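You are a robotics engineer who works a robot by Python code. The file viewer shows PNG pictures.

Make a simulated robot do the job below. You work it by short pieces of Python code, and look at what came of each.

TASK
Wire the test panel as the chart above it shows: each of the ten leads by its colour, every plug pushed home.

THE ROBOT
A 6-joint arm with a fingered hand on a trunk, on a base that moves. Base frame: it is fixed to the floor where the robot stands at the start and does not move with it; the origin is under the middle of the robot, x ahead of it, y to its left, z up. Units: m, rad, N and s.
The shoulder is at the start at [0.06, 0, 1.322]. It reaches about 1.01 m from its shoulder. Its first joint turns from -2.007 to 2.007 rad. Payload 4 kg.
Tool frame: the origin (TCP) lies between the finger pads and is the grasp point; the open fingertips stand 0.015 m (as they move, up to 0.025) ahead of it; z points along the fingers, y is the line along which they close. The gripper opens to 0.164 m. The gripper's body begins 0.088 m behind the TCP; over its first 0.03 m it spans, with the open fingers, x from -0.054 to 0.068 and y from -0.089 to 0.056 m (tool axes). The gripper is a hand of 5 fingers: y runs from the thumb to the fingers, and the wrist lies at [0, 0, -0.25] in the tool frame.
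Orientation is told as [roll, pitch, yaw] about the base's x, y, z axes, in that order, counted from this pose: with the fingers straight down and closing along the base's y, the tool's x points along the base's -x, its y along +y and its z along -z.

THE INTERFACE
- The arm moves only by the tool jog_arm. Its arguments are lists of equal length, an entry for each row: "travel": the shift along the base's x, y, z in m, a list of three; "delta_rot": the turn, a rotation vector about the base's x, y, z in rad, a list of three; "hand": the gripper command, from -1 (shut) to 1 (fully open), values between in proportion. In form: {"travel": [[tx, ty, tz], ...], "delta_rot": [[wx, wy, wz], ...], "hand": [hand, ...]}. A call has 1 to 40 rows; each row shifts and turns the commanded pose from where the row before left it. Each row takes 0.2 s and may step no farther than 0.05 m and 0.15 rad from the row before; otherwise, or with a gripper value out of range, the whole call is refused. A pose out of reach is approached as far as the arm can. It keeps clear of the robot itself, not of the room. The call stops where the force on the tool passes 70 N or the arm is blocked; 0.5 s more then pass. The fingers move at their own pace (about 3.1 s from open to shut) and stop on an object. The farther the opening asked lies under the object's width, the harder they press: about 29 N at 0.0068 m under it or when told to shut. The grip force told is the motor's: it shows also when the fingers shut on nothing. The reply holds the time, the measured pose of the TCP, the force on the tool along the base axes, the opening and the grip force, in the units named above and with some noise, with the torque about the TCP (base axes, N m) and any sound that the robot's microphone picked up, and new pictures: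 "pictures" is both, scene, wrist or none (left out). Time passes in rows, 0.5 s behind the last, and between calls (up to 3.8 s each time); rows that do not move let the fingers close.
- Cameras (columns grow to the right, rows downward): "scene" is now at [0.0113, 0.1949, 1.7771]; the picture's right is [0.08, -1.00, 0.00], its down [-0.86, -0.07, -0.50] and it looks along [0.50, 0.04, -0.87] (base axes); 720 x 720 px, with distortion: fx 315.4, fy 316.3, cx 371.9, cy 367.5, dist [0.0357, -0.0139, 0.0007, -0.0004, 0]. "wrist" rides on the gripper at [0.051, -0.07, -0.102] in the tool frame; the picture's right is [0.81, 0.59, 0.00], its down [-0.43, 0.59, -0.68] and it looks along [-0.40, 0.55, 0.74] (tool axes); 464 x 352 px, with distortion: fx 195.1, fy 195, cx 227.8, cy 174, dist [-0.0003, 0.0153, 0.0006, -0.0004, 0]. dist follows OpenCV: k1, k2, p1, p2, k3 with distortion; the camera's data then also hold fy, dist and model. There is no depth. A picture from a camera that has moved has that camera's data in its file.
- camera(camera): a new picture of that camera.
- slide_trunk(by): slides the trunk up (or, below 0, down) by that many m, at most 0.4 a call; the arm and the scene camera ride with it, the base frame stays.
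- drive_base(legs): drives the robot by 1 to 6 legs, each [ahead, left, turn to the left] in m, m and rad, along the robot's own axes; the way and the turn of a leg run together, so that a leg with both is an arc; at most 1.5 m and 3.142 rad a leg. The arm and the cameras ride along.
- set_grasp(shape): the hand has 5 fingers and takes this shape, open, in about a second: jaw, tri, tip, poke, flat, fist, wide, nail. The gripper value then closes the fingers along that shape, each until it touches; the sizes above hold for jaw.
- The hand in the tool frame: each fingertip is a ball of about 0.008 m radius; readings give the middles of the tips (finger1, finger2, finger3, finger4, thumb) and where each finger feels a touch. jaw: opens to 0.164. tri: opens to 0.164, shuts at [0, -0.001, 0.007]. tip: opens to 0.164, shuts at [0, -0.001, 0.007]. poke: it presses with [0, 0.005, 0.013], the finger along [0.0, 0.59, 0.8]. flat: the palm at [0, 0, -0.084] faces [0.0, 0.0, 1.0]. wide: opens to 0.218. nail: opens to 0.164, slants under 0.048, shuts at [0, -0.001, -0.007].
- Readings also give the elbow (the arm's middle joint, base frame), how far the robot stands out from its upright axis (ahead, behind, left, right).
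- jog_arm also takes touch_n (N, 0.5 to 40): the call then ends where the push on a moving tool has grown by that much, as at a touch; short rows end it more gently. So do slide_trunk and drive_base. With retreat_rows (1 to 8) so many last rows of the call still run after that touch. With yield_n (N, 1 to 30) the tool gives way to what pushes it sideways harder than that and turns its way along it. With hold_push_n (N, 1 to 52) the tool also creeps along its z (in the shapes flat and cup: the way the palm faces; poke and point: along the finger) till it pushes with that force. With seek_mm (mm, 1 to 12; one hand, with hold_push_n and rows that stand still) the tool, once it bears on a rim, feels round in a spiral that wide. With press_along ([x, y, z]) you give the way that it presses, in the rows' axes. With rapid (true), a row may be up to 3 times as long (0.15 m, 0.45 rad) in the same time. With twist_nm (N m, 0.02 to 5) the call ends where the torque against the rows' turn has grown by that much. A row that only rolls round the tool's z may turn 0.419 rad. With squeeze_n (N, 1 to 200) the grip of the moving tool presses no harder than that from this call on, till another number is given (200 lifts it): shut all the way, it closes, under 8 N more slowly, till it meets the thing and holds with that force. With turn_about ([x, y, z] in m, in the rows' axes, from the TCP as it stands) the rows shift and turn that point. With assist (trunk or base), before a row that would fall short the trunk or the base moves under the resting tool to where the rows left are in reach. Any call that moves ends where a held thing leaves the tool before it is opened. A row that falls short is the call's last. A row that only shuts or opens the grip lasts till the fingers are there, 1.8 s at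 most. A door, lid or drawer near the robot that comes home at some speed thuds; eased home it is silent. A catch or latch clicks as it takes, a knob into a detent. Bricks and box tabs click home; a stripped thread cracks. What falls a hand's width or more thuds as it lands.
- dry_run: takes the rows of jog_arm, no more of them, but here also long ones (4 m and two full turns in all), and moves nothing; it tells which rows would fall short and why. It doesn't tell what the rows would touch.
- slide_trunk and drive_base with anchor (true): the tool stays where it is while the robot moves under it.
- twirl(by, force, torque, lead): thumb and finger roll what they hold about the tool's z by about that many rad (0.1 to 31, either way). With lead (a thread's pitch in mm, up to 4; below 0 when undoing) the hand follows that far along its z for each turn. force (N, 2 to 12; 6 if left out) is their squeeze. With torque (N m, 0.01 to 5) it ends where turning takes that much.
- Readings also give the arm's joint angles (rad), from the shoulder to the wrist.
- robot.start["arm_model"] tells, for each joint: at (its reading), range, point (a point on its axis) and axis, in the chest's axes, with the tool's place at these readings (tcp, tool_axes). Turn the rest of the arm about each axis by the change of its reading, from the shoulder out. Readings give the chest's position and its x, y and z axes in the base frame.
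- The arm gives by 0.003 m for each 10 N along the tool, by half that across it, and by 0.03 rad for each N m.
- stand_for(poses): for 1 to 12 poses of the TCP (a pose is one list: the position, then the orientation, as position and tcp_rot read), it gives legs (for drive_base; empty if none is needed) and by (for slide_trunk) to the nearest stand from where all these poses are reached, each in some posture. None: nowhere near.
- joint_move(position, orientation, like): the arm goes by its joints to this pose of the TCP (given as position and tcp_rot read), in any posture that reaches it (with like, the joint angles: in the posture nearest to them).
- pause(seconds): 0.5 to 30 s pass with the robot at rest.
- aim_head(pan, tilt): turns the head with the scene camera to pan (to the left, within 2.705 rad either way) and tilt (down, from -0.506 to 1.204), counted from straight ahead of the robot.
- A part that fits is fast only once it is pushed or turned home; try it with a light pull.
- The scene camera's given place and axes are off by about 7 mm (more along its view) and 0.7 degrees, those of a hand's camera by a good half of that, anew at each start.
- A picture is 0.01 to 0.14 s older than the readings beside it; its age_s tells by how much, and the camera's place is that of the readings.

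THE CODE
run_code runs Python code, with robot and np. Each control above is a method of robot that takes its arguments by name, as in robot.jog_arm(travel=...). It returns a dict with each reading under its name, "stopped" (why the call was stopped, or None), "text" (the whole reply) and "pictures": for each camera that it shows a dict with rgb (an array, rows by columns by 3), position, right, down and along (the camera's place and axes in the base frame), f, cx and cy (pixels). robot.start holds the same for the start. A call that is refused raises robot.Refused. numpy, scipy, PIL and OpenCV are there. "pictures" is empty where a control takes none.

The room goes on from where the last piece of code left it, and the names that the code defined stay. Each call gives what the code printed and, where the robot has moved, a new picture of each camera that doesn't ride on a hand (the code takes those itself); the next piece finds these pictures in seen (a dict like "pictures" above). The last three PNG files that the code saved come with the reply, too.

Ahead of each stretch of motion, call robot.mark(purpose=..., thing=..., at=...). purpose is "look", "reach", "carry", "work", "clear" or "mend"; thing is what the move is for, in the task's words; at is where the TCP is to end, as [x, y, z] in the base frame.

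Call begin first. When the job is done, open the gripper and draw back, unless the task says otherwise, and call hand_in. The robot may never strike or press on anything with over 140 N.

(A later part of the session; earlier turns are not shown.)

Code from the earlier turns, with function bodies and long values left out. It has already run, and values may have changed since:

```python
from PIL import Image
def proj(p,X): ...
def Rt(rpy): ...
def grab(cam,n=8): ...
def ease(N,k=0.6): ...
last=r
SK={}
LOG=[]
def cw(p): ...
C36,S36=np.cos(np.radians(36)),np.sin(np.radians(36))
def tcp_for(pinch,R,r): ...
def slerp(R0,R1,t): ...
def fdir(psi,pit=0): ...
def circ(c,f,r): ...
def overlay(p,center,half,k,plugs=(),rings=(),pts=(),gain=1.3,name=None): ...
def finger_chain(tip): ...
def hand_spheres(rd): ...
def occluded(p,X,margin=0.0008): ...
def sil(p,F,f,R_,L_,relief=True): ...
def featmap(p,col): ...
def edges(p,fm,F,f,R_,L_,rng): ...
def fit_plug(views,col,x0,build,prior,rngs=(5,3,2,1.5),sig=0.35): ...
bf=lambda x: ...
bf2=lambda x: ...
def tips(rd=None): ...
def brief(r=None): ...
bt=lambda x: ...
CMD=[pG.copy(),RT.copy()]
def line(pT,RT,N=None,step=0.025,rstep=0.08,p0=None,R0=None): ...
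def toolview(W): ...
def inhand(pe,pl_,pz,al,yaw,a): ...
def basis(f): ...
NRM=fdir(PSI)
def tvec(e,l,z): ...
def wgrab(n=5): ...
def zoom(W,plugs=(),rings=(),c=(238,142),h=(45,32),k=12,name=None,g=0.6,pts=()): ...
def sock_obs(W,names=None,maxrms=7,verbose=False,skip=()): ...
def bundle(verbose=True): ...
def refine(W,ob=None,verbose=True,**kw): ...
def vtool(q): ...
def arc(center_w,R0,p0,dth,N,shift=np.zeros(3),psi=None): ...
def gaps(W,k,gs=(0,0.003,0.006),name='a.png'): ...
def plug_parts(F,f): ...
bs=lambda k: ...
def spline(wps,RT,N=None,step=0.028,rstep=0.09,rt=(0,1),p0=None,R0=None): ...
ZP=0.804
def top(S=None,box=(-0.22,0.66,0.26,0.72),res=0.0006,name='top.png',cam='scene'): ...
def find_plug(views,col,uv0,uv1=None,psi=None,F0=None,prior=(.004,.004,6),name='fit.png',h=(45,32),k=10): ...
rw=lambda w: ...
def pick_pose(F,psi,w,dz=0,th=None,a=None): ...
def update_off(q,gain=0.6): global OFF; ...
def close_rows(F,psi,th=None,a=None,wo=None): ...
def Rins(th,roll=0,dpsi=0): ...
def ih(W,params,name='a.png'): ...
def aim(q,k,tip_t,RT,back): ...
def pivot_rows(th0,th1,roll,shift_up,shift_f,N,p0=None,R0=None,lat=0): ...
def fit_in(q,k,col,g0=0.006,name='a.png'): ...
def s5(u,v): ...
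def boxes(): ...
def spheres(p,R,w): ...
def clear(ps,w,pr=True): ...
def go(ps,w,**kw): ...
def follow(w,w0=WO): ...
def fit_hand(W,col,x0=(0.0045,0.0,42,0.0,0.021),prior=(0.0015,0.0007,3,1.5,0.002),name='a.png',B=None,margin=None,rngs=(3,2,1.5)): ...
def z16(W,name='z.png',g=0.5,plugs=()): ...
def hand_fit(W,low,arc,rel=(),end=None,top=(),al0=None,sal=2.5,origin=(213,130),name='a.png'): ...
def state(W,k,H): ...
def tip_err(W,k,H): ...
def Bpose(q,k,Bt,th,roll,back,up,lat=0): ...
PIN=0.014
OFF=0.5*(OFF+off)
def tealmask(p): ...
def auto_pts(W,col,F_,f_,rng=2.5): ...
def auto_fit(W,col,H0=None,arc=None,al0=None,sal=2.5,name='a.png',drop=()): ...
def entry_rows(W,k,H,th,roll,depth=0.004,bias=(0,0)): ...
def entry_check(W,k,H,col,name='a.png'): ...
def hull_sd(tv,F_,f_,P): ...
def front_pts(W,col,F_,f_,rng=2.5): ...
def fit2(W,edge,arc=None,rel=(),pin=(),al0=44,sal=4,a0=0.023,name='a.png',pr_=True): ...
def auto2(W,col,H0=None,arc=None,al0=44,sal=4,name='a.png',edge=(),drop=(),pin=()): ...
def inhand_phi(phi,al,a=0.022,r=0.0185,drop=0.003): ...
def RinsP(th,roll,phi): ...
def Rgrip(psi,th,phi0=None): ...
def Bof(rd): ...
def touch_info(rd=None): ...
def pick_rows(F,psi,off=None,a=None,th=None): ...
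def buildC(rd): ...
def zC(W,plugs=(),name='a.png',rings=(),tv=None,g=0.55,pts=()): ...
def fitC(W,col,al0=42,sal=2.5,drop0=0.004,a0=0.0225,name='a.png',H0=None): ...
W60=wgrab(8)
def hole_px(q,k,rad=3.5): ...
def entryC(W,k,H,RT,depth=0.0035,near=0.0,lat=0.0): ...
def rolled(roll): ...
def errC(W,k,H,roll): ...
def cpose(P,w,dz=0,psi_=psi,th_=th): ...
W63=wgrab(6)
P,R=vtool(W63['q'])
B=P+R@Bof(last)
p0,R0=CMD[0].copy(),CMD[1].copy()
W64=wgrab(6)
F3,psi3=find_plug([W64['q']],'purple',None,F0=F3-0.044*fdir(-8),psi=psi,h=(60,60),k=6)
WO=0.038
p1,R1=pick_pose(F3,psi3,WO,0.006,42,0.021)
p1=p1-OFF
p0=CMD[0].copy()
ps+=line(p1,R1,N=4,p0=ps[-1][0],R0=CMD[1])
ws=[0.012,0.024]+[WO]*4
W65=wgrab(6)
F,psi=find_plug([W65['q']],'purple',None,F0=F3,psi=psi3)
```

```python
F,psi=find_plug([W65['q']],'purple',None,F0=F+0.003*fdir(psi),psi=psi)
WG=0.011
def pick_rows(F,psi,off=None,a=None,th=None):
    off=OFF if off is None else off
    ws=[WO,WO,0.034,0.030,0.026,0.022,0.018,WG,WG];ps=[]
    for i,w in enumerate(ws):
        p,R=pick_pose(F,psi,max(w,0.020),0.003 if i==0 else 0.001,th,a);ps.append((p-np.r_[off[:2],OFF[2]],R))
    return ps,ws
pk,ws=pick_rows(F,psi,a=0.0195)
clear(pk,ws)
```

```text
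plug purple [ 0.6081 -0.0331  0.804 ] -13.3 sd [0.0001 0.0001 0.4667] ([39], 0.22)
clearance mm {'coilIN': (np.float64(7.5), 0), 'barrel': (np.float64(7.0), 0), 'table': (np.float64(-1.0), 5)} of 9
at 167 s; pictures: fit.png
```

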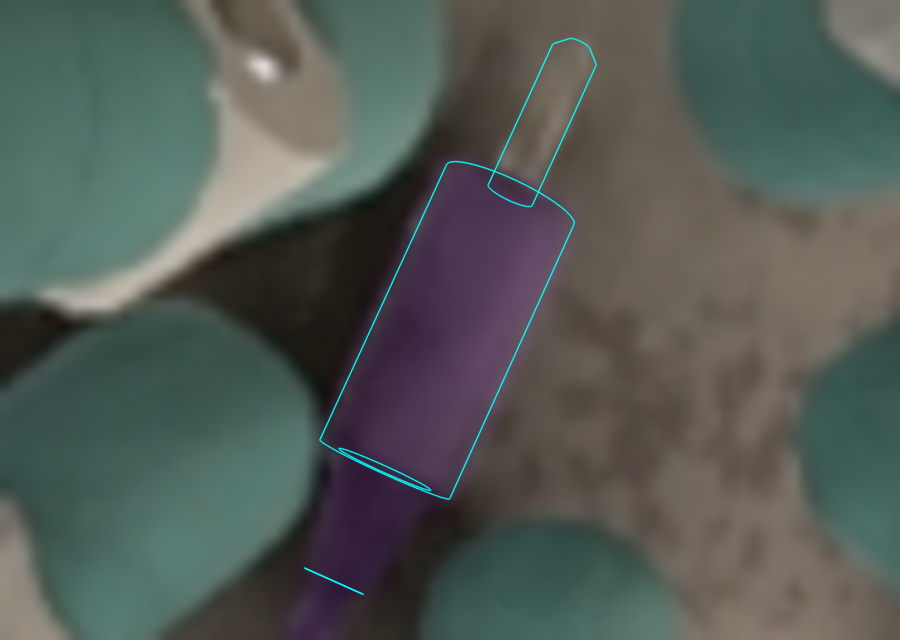

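```python
robot.mark(purpose='reach',thing='purple plug',at=list(map(float,pk[-1][0])))
r=go(pk,ws,squeeze_n=4.5);print(r['time_s'],r['width'],r.get('mean force'));touch_info()
for i in range(2):
    r=go([(CMD[0],CMD[1])],WG);print(r['time_s'],r['width'],r.get('mean force'));touch_info()
W66=wgrab(6);refine(W66)
H=fitC(W66,'purple',sal=2,drop0=0.0035)
P,R=vtool(W66['q']);print('B z',(P+R@Bof(last))[2],'plug z',(P+R@(H['tip']-0.026*H['f']))[2])
```

```text
cmd-meas mm [ 1.8 -2.1 -2.2] rot mrad [-0.  3.  4.]
178.3 0.0243 [-0.54, -0.46, 0.82]
T [-10.8 -10.7   4.5] [-11.6  11.1   4.1] r [13.  13.  15.2 16.1 14.7] g 4.2 | o3 [-1.3  4.7  5.1] | o4 [-1.8 -6.5  5.4]
   cmd-meas mm [ 1.8 -2.1 -2.2] rot mrad [-0.  3.  4.]
178.6 0.0243 [-0.41, -0.65, 1.13]
T [-10.8 -10.7   4.5] [-11.6  11.1   4.1] r [13.  13.  15.2 16.1 14.7] g 4.5 | o3 [-1.2  5.   3.9] | o4 [-1.1 -5.1  3.1]
   cmd-meas mm [ 1.8 -2.1 -2.2] rot mrad [-0.  3.  4.]
178.9 0.0243 [-0.07, 0.0, 0.98]
T [-10.8 -10.7   4.5] [-11.6  11.1   4.1] r [13.  13.  15.2 16.1 14.7] g 4.3 | o3 [-2.1  5.2  3.9] | o4 [-1.5 -5.1  4.4]
refine ['coilIN'] [ 1.   0.3 -0.  -0.1  0.2  0.1] max res 0.3
drop 3.9 lat 1.0 (B 0.2) alpha 42.7 yaw 2.2 a 22.4 tip [12.8  2.4 31.9] px [234.5 128.5] [7] 0.28
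B z 0.8115899928968994 plug z 0.8075389480426988
at 179 s; pictures: scene, a.png
```

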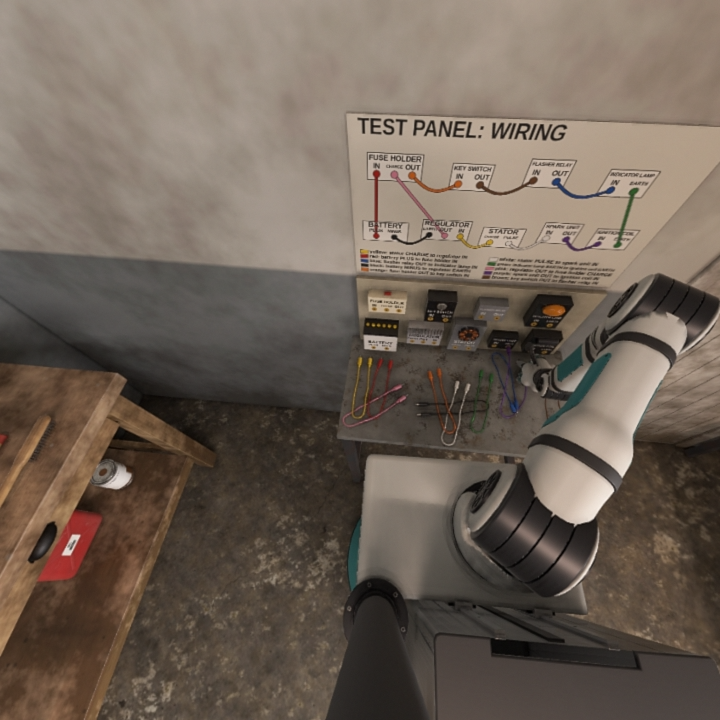

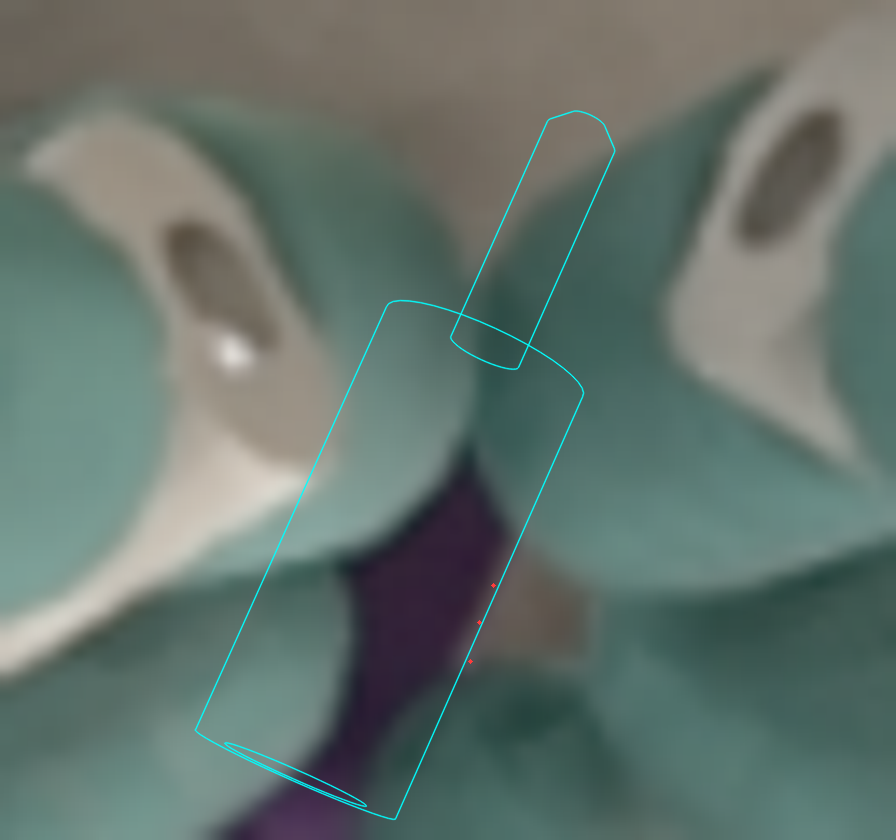

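```python
zoom(toolview(W66),c=(220,160),h=(40,40),k=11,g=0.45,name='a.png');
zoom(toolview(W60),c=(220,160),h=(40,40),k=11,g=0.45,name='b.png');
zoom(W66['q'],[(F,fdir(psi))],c=(220,160),h=(40,40),k=11,g=0.45,name='c.png');
```

```text
at 179 s; pictures: a.png, b.png, c.png
```

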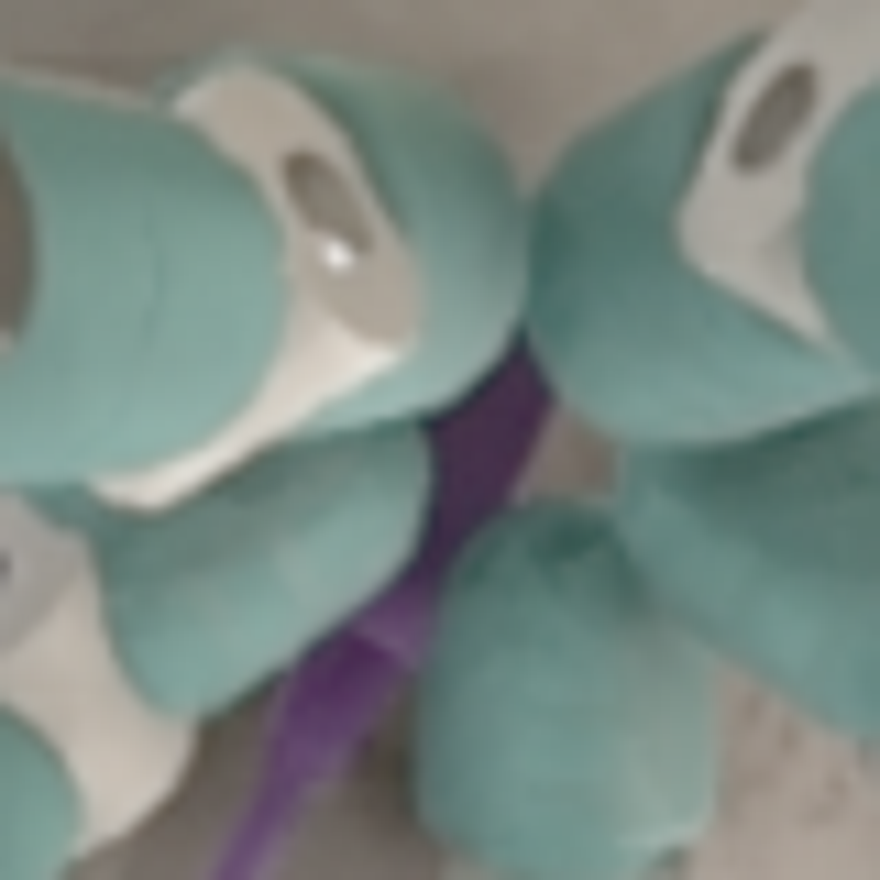

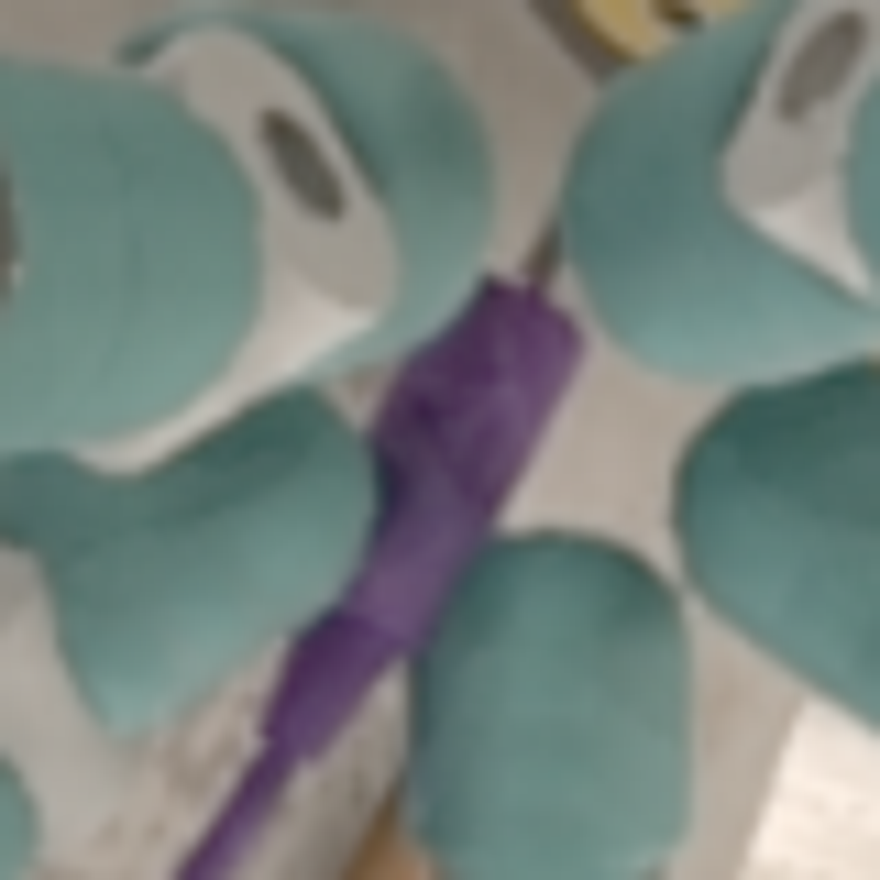

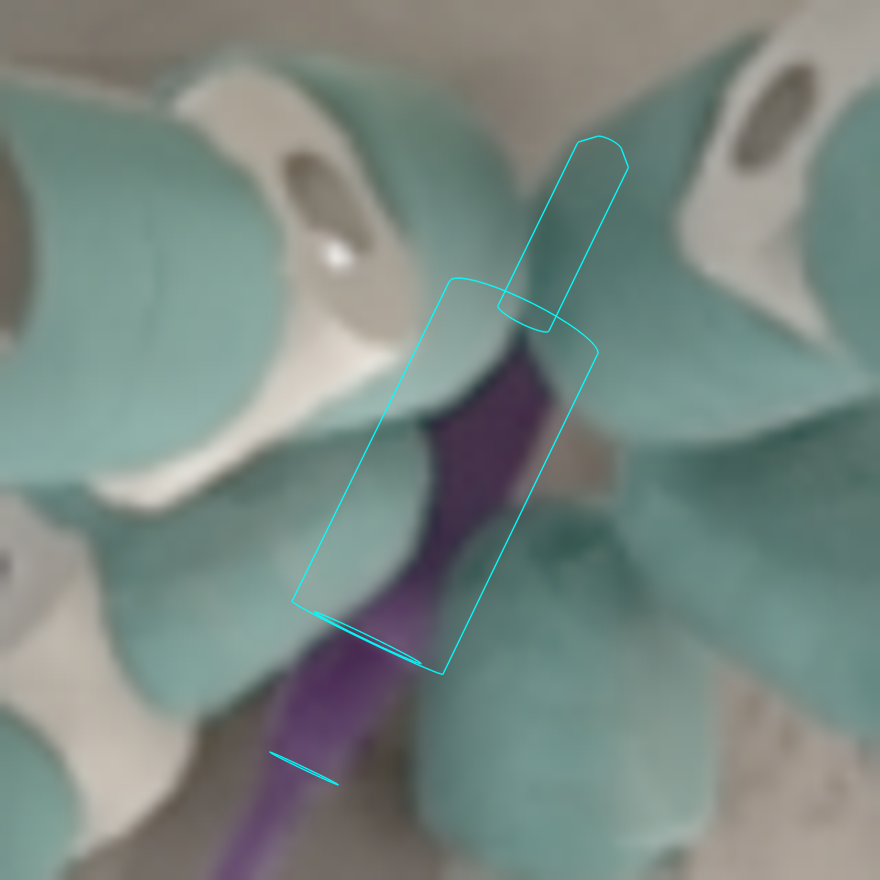

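```python
WG=0.018;WT=0.0245;APIN=0.0215
def seat_rows(F,psi,a=None,th=None,dz=0.0003):
    a=APIN if a is None else a
    P=lambda w,d:(lambda p,R:(p-OFF,R))(*pick_pose(F,psi,w,d,th,a))
    return [P(WT,0.0045),P(WT,0.002),P(WT,dz),P(WT,dz)],[WT]*4
Fn=F+0.0008*fdir(psi+90)
p,R=pick_pose(Fn,psi,0.029,0.005,42,APIN)
pk,ws=seat_rows(Fn,psi)
ps=[(p-OFF,R)]+pk;ws=[0.029]+ws
r=go(ps,ws,squeeze_n=200);print(r['time_s'],r['width'],r.get('mean force'));touch_info()
W67=wgrab(4);refine(W67)
F,psi=find_plug([W67['q']],'purple',None,F0=Fn,psi=psi)
P,R=vtool(W67['q']);B=P+R@Bof(last);print('a',(F-B)@fdir(psi),'lat',(F-B)@fdir(psi+90),'B z',B[2])
```

```text
cmd-meas mm [ 2.2 -0.7 -1.5] rot mrad [-0.  3.  4.]
182.9 0.0237 None
T [-15.9 -12.3   5.4] [-15.7  13.3   7.1] r [20.3 19.9 20.1 20.5 19.8] g 0.1 | o3 [-3.6  4.3  2.3] | o4 [-3.1 -5.   4. ]
refine ['coilIN'] [-0.4  0.6  0.4 -0.2 -0.1 -0. ] max res 0.2
plug purple [ 0.608 -0.03   0.804] -9.7 sd [0.0002 0.0002 0.4289] ([22], 0.19)
a 0.02057484315514463 lat -0.000408498987135227 B z 0.8083821179595598
at 183 s; pictures: scene, fit.png
```

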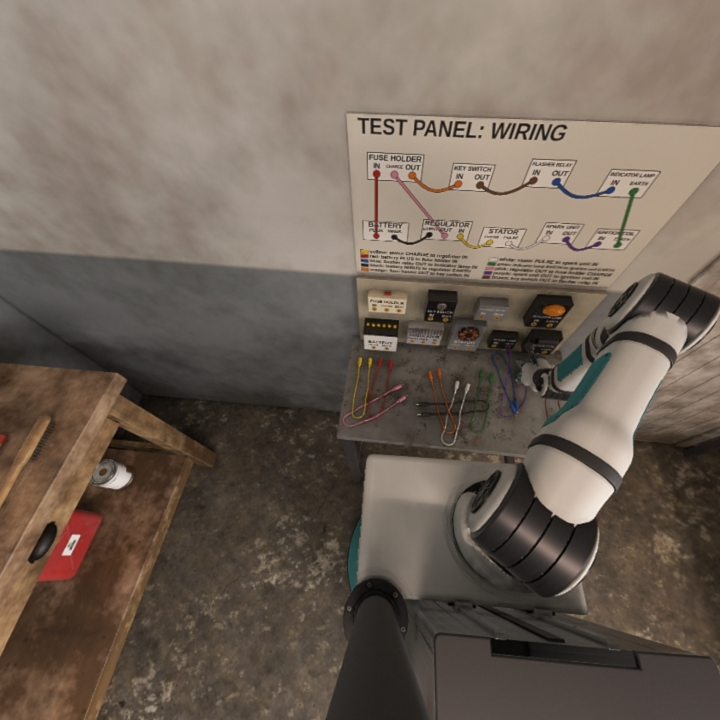

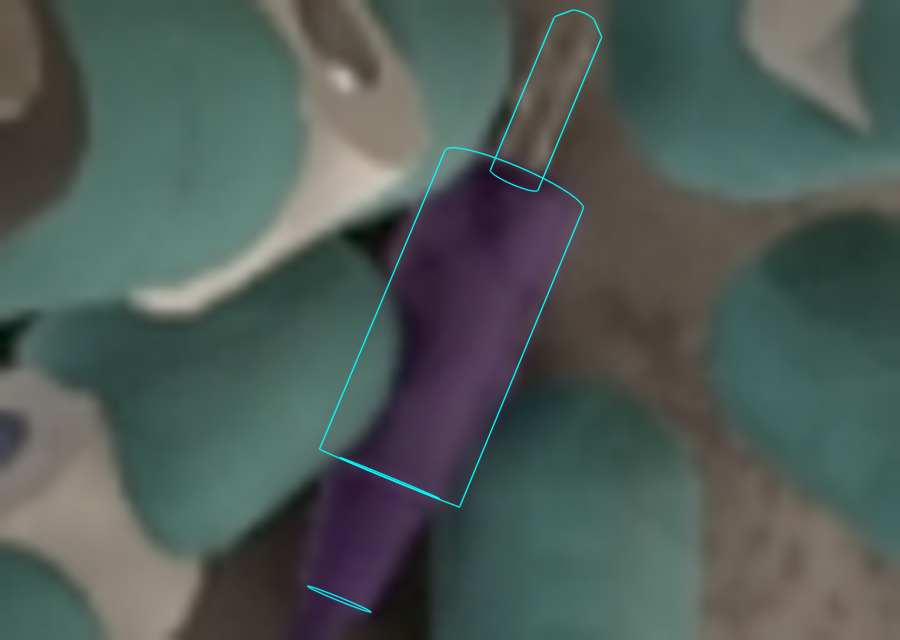

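```python
def nominal_tip(a=0.0212,al=42.,drop=0.0043,r=0.0168):
    return inhand(-C36*r-drop*np.sin(np.radians(al)),0,0.0068+drop*np.cos(np.radians(al)),al,0,a+PIN)[0]
def look_hole(W,k,sg=0.2):
    c,s_,dv=hole_px(cw(W),k);ob=sock_obs(W,maxrms=10,skip=(k,))
    ok=s_>8 and np.abs(dv).max()<3.6
    if ok: ob[k]=(c,sg)
    print('hole',c.round(1),round(s_,1),dv.round(1),ok);refine(W,ob);return ok
k='coilIN';roll=26;TH1=51
RT=Rins(TH1,roll);pT=SK[k]-0.0075*NRM-RT@nominal_tip()-OFF
ps=[(CMD[0].copy(),CMD[1].copy())]+spline([CMD[0]+[-0.003,0,0.016],pT-0.010*NRM+[0,0,-0.004],pT],RT,step=0.016,rstep=0.08,rt=(0.12,0.95))
clear(ps,WG);print(len(ps))
robot.mark(purpose='carry',thing='purple plug to ignition coil IN',at=list(map(float,pT)))
r=go(ps,WG);print(r['time_s'],r['width'],r['stopped']);touch_info()
W68=wgrab(5);look_hole(W68,k);H=fitC(W68,'purple',a0=0.0212,drop0=0.0043);errC(W68,k,H,roll)
```

```text
clearance mm {'coilIN': (np.float64(9.9), 11), 'barrel': (np.float64(8.5), 11), 'table': (np.float64(-0.1), 0)} of 12
12
   cmd-meas mm [ 2.3 -0.2 -2.1] rot mrad [-3.  5. -1.]
185.8 0.0189 None
T [-13.6 -10.    6.8] [-14.1   9.6   6.7] r [16.4 17.3 16.8 17.1 17.7] g 0.0
hole [237.2 121.9] 19.7 [-0.1 -2.2] True
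refine ['coilIN'] [ 0.1  1.5  0.3 -0.4  0.   0. ] max res 0.3
drop 3.6 lat -1.4 (B -0.2) alpha 42.8 yaw 5.1 a 21.5 tip [ 9.6  1.8 33.4] px [232.7 130.9] [3] 0.12
tip: in -7.0 up 0.7 left 0.8 | if on the face: up -13.0 left -4.2 | if at hole height: in -6.6 left 0.6 | B back 42.5 up -0.7 left -0.9 | plug pitch 8.4 yaw 5.0
at 186 s; pictures: scene, a.png
```

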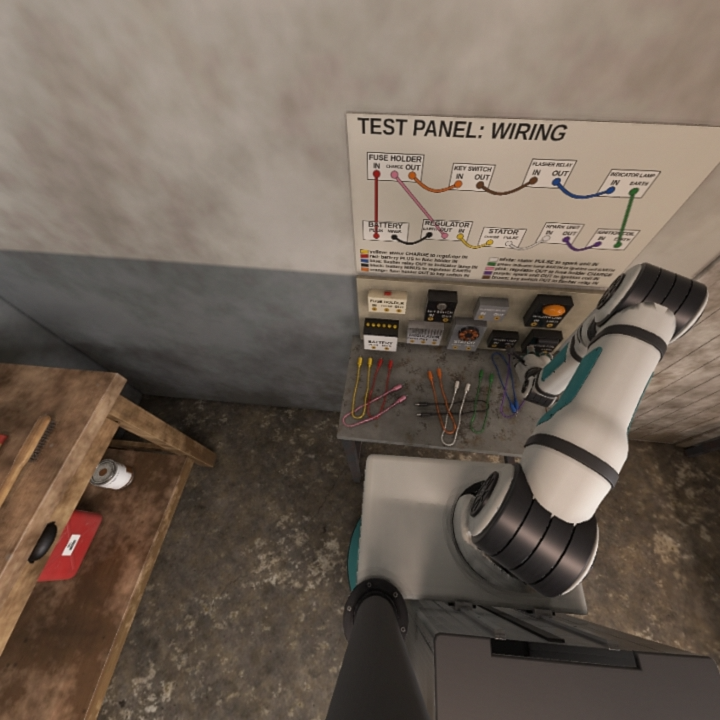

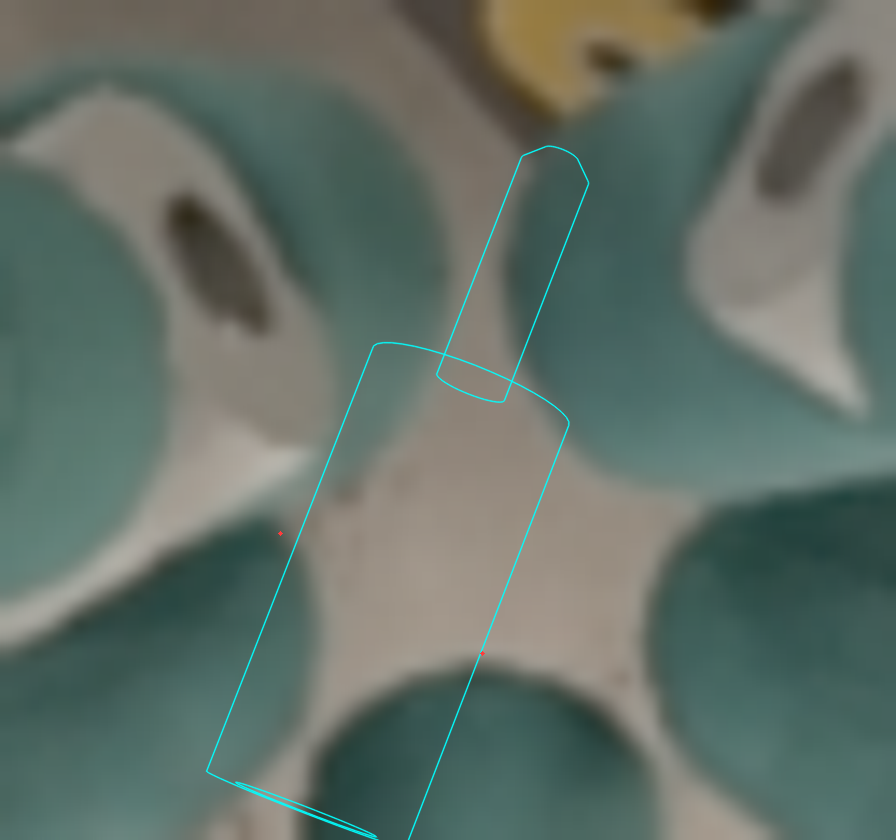

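```python
Image.fromarray(np.clip(255*(W68['rgbf']/255)**0.7,0,255).astype(np.uint8)).resize((928,704),Image.BICUBIC).save('w.png')
zoom(W68['q'],[(F,fdir(psi))],c=proj(W68['q'],F),h=(70,60),k=7,g=0.55,name='a.png');
S=grab('scene',8);top(S,box=(-0.2,0.2,0.33,0.72),res=0.0005)
```

```text
at 186 s; pictures: w.png, a.png, top.png
```

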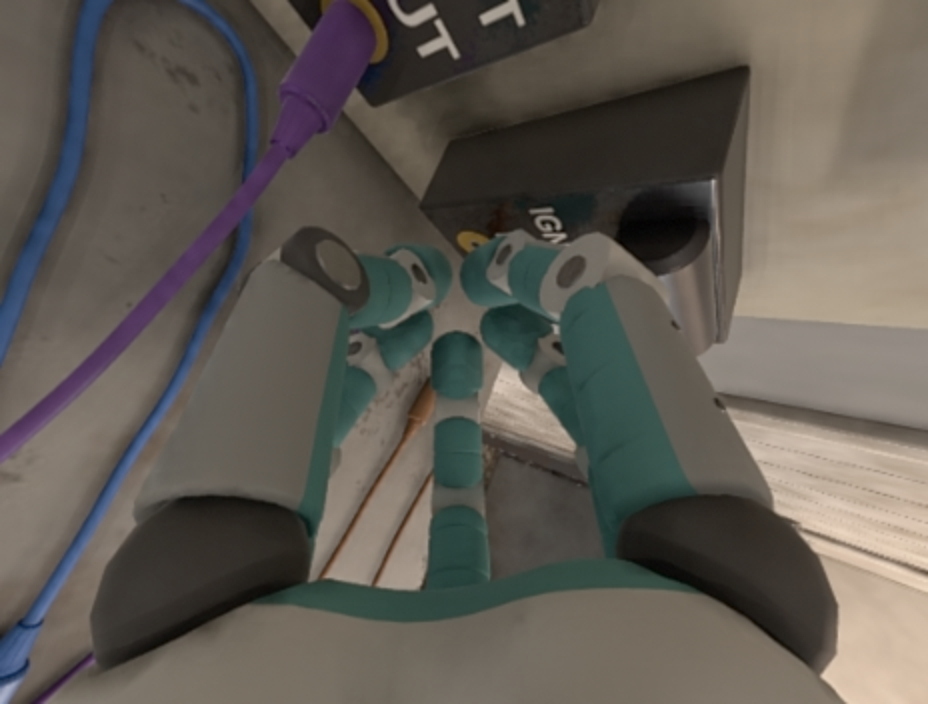

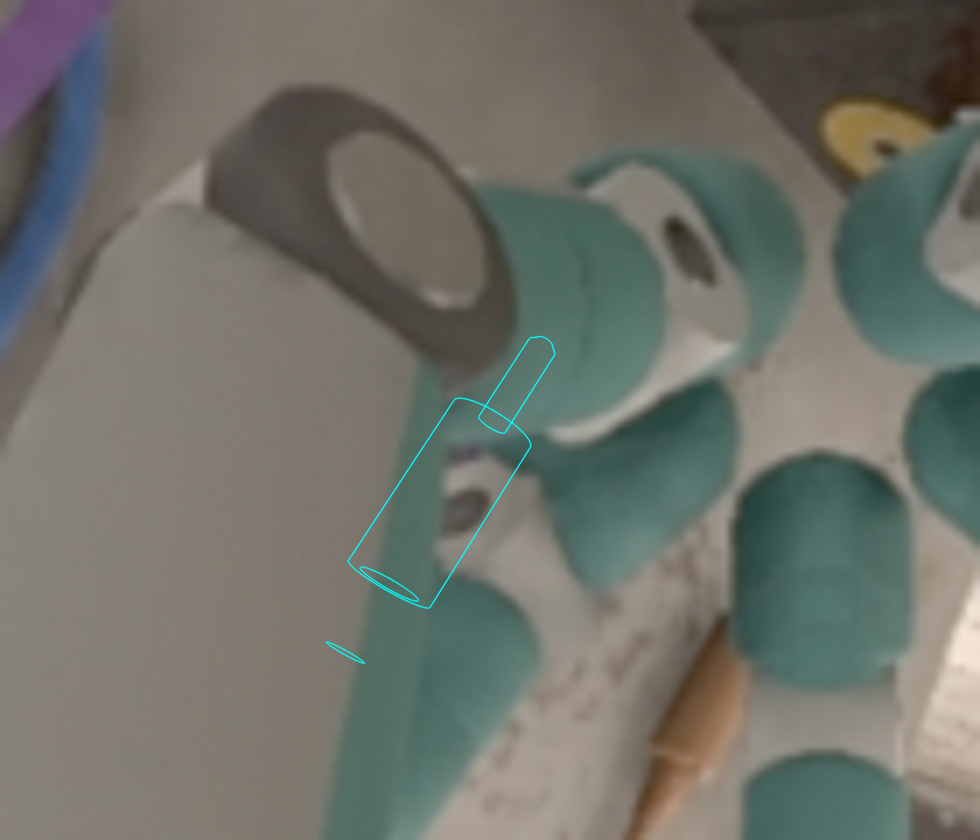

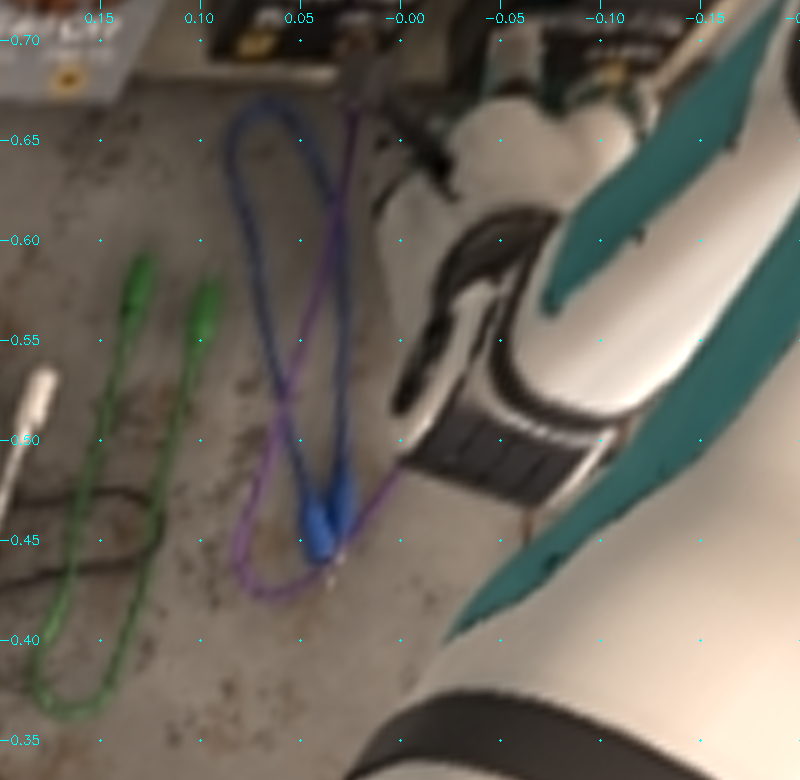

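```python
THP=34
p1,R1=pick_pose(F,psi,0.032,0.013,THP,0.023);p1=p1-OFF
ps=spline([CMD[0]+[-0.014,0,-0.006],p1],R1,step=0.016,rstep=0.08,rt=(0.1,1))
ws=[0.024,0.03]+[0.032]*(len(ps)-2)
clear(ps,ws)
pk,ws2=seat_rows(F,psi,0.022,THP,-0.0015);clear(pk,ws2)
```

```text
clearance mm {'coilIN': (np.float64(8.3), 10), 'barrel': (np.float64(-1.0), 7), 'table': (np.float64(13.8), 10)} of 11
clearance mm {'coilIN': (np.float64(11.7), 0), 'barrel': (np.float64(11.5), 0), 'table': (np.float64(-1.1), 2)} of 4
at 186 s; pictures: none, as the robot has not moved
```

```python
p1,R1=pick_pose(F,psi,0.031,0.010,THP,0.025);p1=p1-OFF
ps=spline([CMD[0]+[-0.016,-0.002,-0.014],p1],R1,step=0.016,rstep=0.09,rt=(0.15,1))
ws=[0.018,0.018,0.018,0.022,0.026]+[0.031]*(len(ps)-5)
cl=clear(ps,ws)
if cl.get('barrel',(9,))[0]>3:
    robot.mark(purpose='mend',thing='purple plug, new grip',at=list(map(float,p1)))
    r=go(ps,ws);brief()
    W69=wgrab(5);refine(W69);update_off(W69['q'],0.4)
    F,psi=find_plug([W69['q']],'purple',None,F0=F,psi=psi)
```

```text
clearance mm {'coilIN': (np.float64(11.0), 9), 'barrel': (np.float64(3.3), 6), 'table': (np.float64(10.7), 9)} of 10
   cmd-meas mm [ 1.3 -2.1 -1.8] rot mrad [-3.  3.  6.]
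{'time_s': 188.1, 'position': [0.5957, -0.0261, 0.8337], 'contact_force': [0.9, -0.6, 0.1], 'ft_torque': [0.04, 0.03, 0.01], 'width': 0.0317, 'grasp_force': 0.0, 'stopped': None} {}
 r [23.4 23.9 23.2 23.1 22.4] z [6.9 7.1 6.7 6.7 5.4]
refine ['coilIN'] [ 1.7 -0.2 -0.4  0.1  0.3  0.1] max res 0.4
vis-cmd [-1.3  0.4  0.3] OFF [-1.8  0.4  0.9]
plug purple [ 0.6113 -0.0346  0.804 ] -10.8 sd [0.0001 0.0002 0.4843] ([38], 0.3)
at 188 s; pictures: scene, fit.png
```

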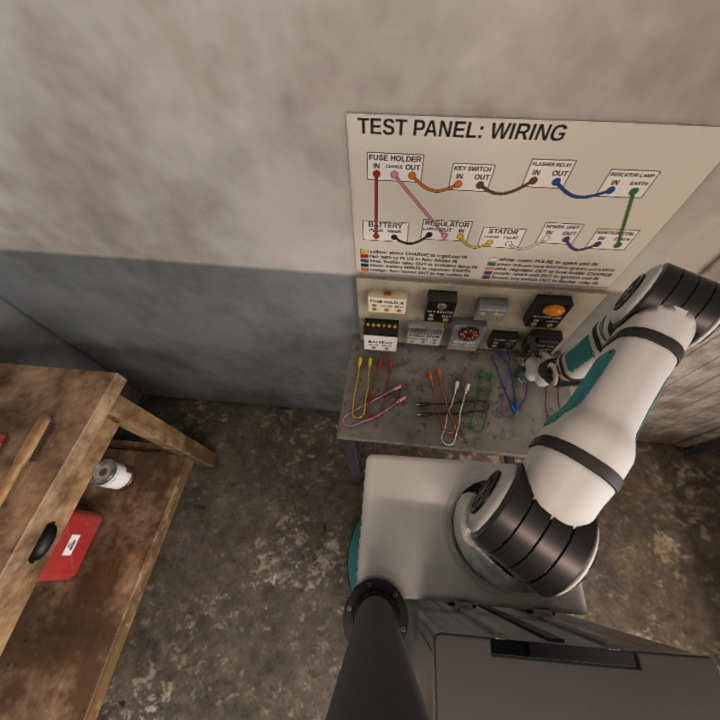

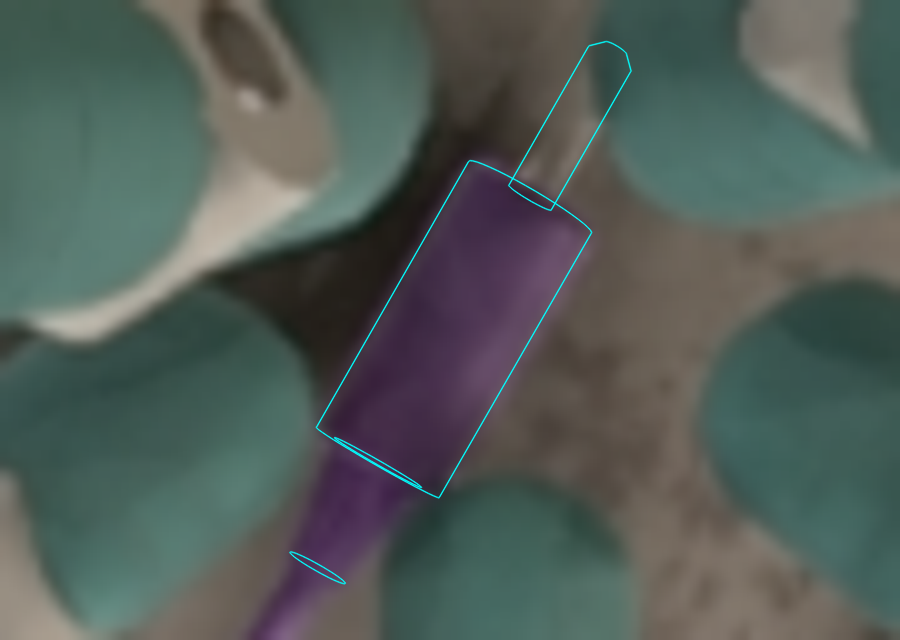

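```python
WT=0.0275
pk,ws=seat_rows(F,psi,0.022,THP,-0.0022);pk[0]=(pk[0][0]+[0,0,0.001],pk[0][1]);ws[0]=0.031;clear(pk,ws)
r=go(pk,ws,squeeze_n=2.5);print(r['time_s'],r['width'],r['contact_force']);touch_info()
W70=wgrab(4);refine(W70)
F,psi=find_plug([W70['q']],'purple',None,F0=F,psi=psi,name='b.png')
P,R=vtool(W70['q']);B=P+R@Bof(last);print('a',(F-B)@fdir(psi),'lat',(F-B)@fdir(psi+90),'B z',B[2])
H=fitC(W70,'purple',al0=THP,sal=0.7,drop0=0.0025,a0=0.022)
```

```text
clearance mm {'coilIN': (np.float64(6.0), 0), 'barrel': (np.float64(5.9), 0), 'table': (np.float64(-1.6), 2)} of 4
   cmd-meas mm [ 2.7 -1.3 -1.9] rot mrad [-5. -1.  6.]
189.4 0.0298 [-0.6, 0.8, 2.2]
T [-14.9 -12.8   4.9] [-14.1  11.6   5.2] r [19.7 18.8 19.7 18.3 21.2] g 3.0 | o3 [-3.3  3.7  3.6] | o4 [-1.  -5.6  1.4]
refine ['coilIN'] [ 0.6 -0.4 -0.3  0.1  0.1  0. ] max res 0.2
plug purple [ 0.6133 -0.0349  0.804 ] -11.6 sd [0.0001 0.0002 0.4847] ([26], 0.28)
a 0.022245050610411918 lat 0.00038356988540968264 B z 0.8080815431589415
drop -0.1 lat 1.4 (B -0.6) alpha 33.8 yaw -0.6 a 21.9 tip [15.4  1.1 24.9] px [238.  131.6] [31] 0.2
at 189 s; pictures: scene, b.png, a.png
```

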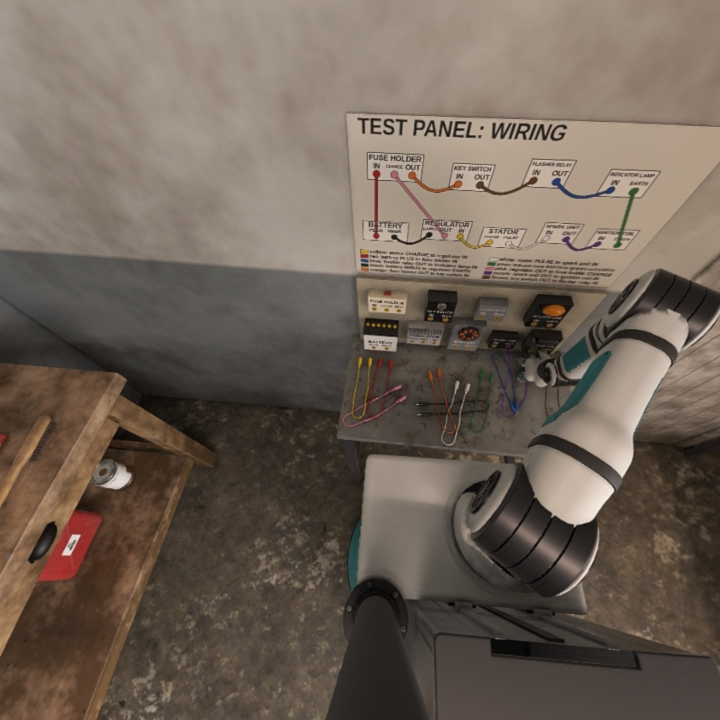

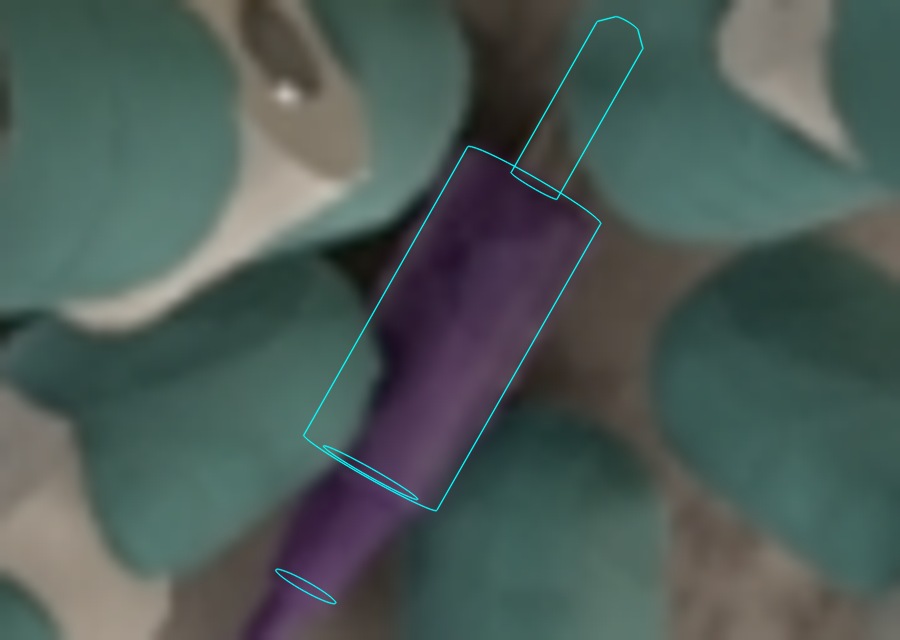

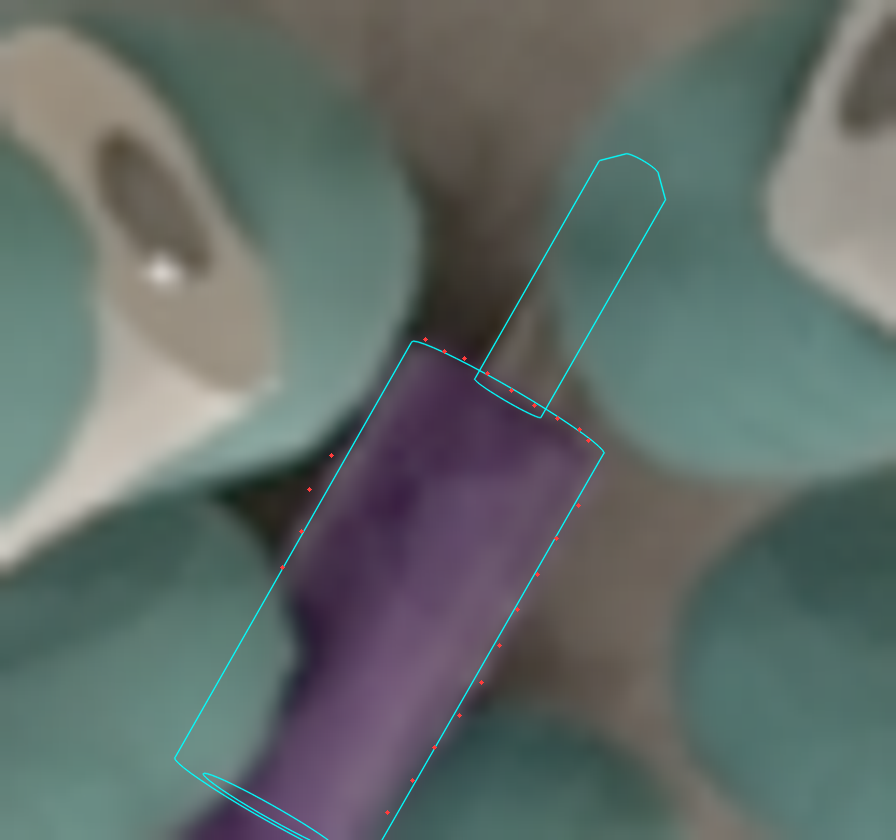

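```python
WG=0.018
p0,R0=CMD[0].copy(),CMD[1].copy()
r=go([(p0+[0,0,0.0008],R0),(p0+[0,0,0.004],R0),(p0+[-0.001,0,0.009],R0),(p0+[-0.003,0,0.012],R0)],WG,squeeze_n=4.0);print(r['time_s'],r['width'],r['contact_force']);touch_info()
SER=[]
for i in range(4):
    W=wgrab(3);SER.append(W)
    if i<3: r=robot.pause(seconds=0.7);last=r;print(r['time_s'],r['width']);touch_info()
for W in SER: H=fitC(W,'purple',al0=THP,sal=2,drop0=0.0025,a0=0.022,name=None)
Image.fromarray(np.hstack([zoom(toolview(W),c=(222,152),h=(24,34),k=7,g=0.5) for W in [W70]+SER[::3]])).save('b.png')
```

```text
cmd-meas mm [ 2.  -0.3 -0.7] rot mrad [-3.  2.  5.]
192.6 0.0173 [0.8, 0.3, -0.3]
T [-14.7 -10.8   7. ] [-15.   11.7   7.7] r [16.5 16.5 18.2 19.  17.1] g 0.0 | o3 [-2.4  6.3  2.5] | o4 [-2.2 -7.2  1.6]
193.6 0.0172
T [-13.3 -11.    7.4] [-14.2  11.1   6.6] r [16.5 16.5 17.3 18.  17.1] g 0.1 | o3 [-2.   6.7  1.1] | o4 [-0.1 -6.7  3.5]
194.4 0.0177
T [-13.7 -10.2   5.4] [-13.3  10.9   6.2] r [16.5 16.5 17.1 17.2 17.1] g 0.2 | o3 [-1.7  5.3  3.5] | o4 [-1.3 -6.4  3.7]
195.1 0.017
T [-13.9  -9.8   7.6] [-13.3  10.9   6.2] r [16.5 16.5 17.  17.2 17.1] g 0.0 | o3 [-1.7  5.5  0.7] | o4 [-2.2 -6.3  4.7]
drop 7.6 lat 0.3 (B 0.5) alpha 34.1 yaw 2.7 a 21.5 tip [10.3  2.  33.5] px [232.7 130. ] [16] 0.18
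drop 3.3 lat 2.1 (B 0.0) alpha 34.4 yaw 3.2 a 21.5 tip [13.7  4.1 29.8] px [233.3 127.9] [14] 0.16
drop 7.3 lat 0.7 (B 0.4) alpha 34.1 yaw 0.3 a 22.4 tip [12.5  0.9 32.3] px [235.6 129.5] [12] 0.12
drop 3.1 lat 2.2 (B 0.6) alpha 34.6 yaw 1.9 a 21.6 tip [13.9  3.4 29.6] px [234.2 128.2] [12] 0.08
at 195 s; pictures: scene, b.png
```

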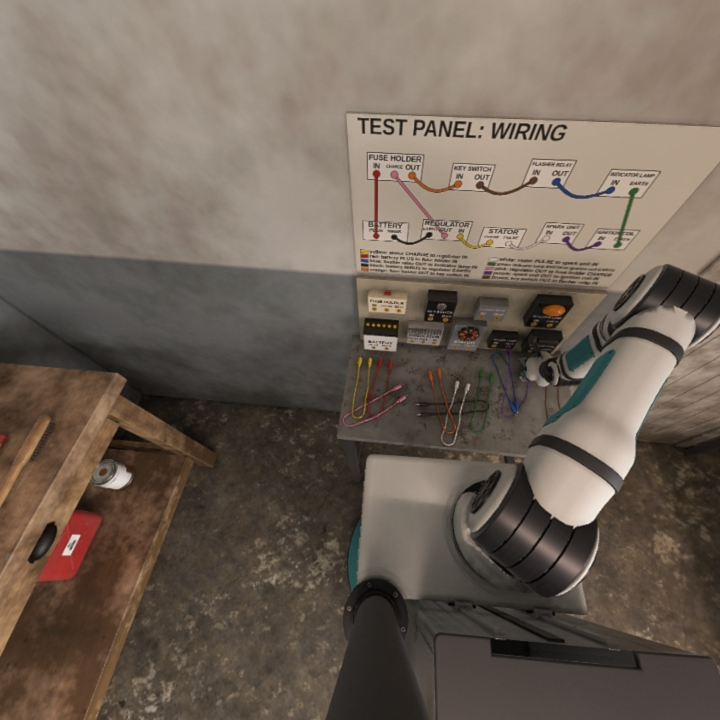

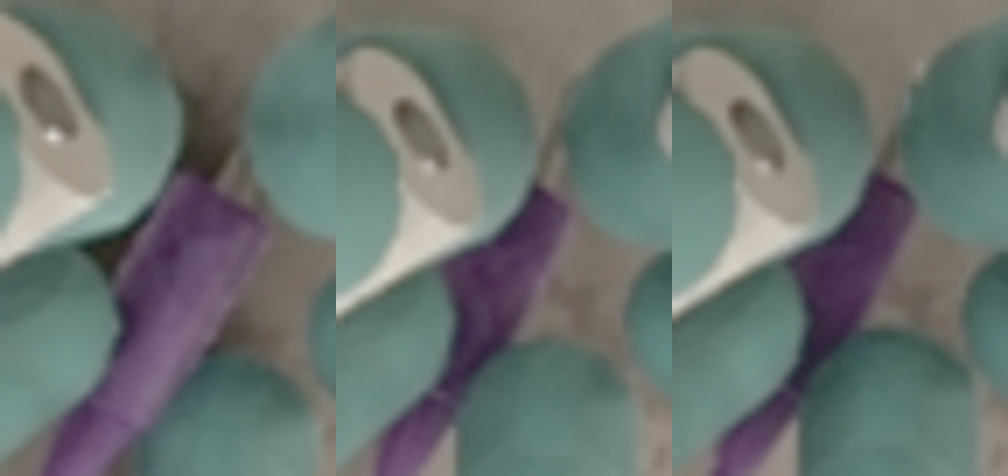

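```python
W=SER[-1];refine(W);H=fitC(W,'purple',al0=THP,sal=2,drop0=0.0075,a0=0.022,name=None)
P,R=vtool(W['q']);Fh=P+R@(H['tip']-PIN*H['f']);fh=R@H['f'];print(Fh,np.degrees(np.arctan2(fh[1],fh[0])))
Fh[2]=ZP;psih=psi+1.0
WG=0.0235
P_=lambda w,d,a=0.0215:(lambda p,R:(p-OFF,R))(*pick_pose(Fh,psih,w,d,THP,a))
ps=[P_(0.018,0.009),P_(0.018,0.005),P_(WG,0.004),P_(WG,0.001),P_(WG,-0.002),P_(WG,-0.0035),P_(WG,-0.0035)];ws=[0.018,0.018]+[WG]*5
print(np.round(np.array([p for p,R in ps])-CMD[0],4));clear(ps,ws)
r=go(ps,ws,squeeze_n=200);print(r['time_s'],r['width'],r['contact_force']);touch_info();W71=wgrab(3)
p0,R0=CMD[0].copy(),CMD[1].copy()
r=go([(p0+[0,0,0.004],R0),(p0+[-0.001,0,0.010],R0),(p0+[-0.004,0,0.015],R0)],WG);print(r['time_s'],r['width'],r['contact_force']);touch_info()
SER=[]
for i in range(3):
    W=wgrab(3);SER.append(W)
    if i<2: r=robot.pause(seconds=1.0);last=r;print(r['time_s'],r['width']);touch_info()
for W in [W71]+SER: H=fitC(W,'purple',al0=THP,sal=2,drop0=0.003,a0=0.022,name=None)
Image.fromarray(np.hstack([zoom(toolview(W),c=(222,152),h=(24,34),k=7,g=0.5) for W in [W71]+SER])).save('b.png')
```

```text
refine ['coilIN'] [ 0.4  0.  -0.1  0.   0.1  0. ] max res 0.1
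drop 7.5 lat 0.6 (B 0.6) alpha 34.5 yaw 1.7 a 22.0 tip [11.8  1.7 33.5] px [234.2 128.8] [12] 0.09
[ 0.612  -0.0338  0.8099] -9.370590262685273
[[ 0.0011  0.0012 -0.0029]
 [ 0.0011  0.0012 -0.0069]
 [ 0.0029  0.0008 -0.0067]
 [ 0.0029  0.0008 -0.0097]
 [ 0.0029  0.0008 -0.0127]
 [ 0.0029  0.0008 -0.0142]
 [ 0.0029  0.0008 -0.0142]]
clearance mm {'coilIN': (np.float64(7.7), 2), 'barrel': (np.float64(9.1), 2), 'table': (np.float64(-3.1), 5)} of 7
   cmd-meas mm [ 1.9 -0.4 -5. ] rot mrad [-2.  2.  9.]
197.0 0.0228 [-2.1, 0.2, 8.1]
T [-14.3 -11.1   6.4] [-14.8  11.7   5.9] r [19.9 20.1 18.1 18.9 20.6] g 0.0 | o3 [-3.9  3.7  2. ] | o4 [-1.4 -5.4  0.9]
   cmd-meas mm [ 1.3 -0.8 -2. ] rot mrad [-3.  2.  8.]
198.1 0.0223 [0.3, -0.7, 0.6]
T [-20.6 -11.8   8.4] [-20.3  12.3   8.5] r [19.9 20.1 23.7 23.7 20.6] g 0.1 | o3 [0.1 6.6 1.5] | o4 [-0.1 -7.3  1.4]
199.4 0.0228
T [-15.2 -12.3   6.2] [-15.4  11.    5.9] r [19.9 20.1 19.6 18.9 20.6] g 0.1 | o3 [-1.   7.   1.2] | o4 [-0.6 -6.4  2.2]
200.4 0.0232
T [-16.3 -11.1   6. ] [-16.7  11.1   5.6] r [19.9 20.1 19.7 20.  20.6] g 0.0 | o3 [-1.4  5.7  1.1] | o4 [-1.6 -5.3  2.3]
drop 2.5 lat 0.8 (B 0.3) alpha 33.5 yaw 0.6 a 20.9 tip [13.2  1.1 27.5] px [236.  131.9] [28] 0.18
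drop 2.8 lat 0.2 (B 0.2) alpha 34.3 yaw 1.8 a 22.2 tip [ 7.9  1.4 31.2] px [231.5 134.3] [27] 0.19
drop 4.5 lat 0.2 (B -0.7) alpha 33.4 yaw -1.2 a 21.7 tip [12.1 -0.5 29.4] px [236.7 132.8] [27] 0.12
drop 3.8 lat 0.7 (B 0.0) alpha 34.1 yaw -0.4 a 21.7 tip [11.   0.4 29. ] px [234.9 133.5] [25] 0.2
at 200 s; pictures: scene, b.png
```

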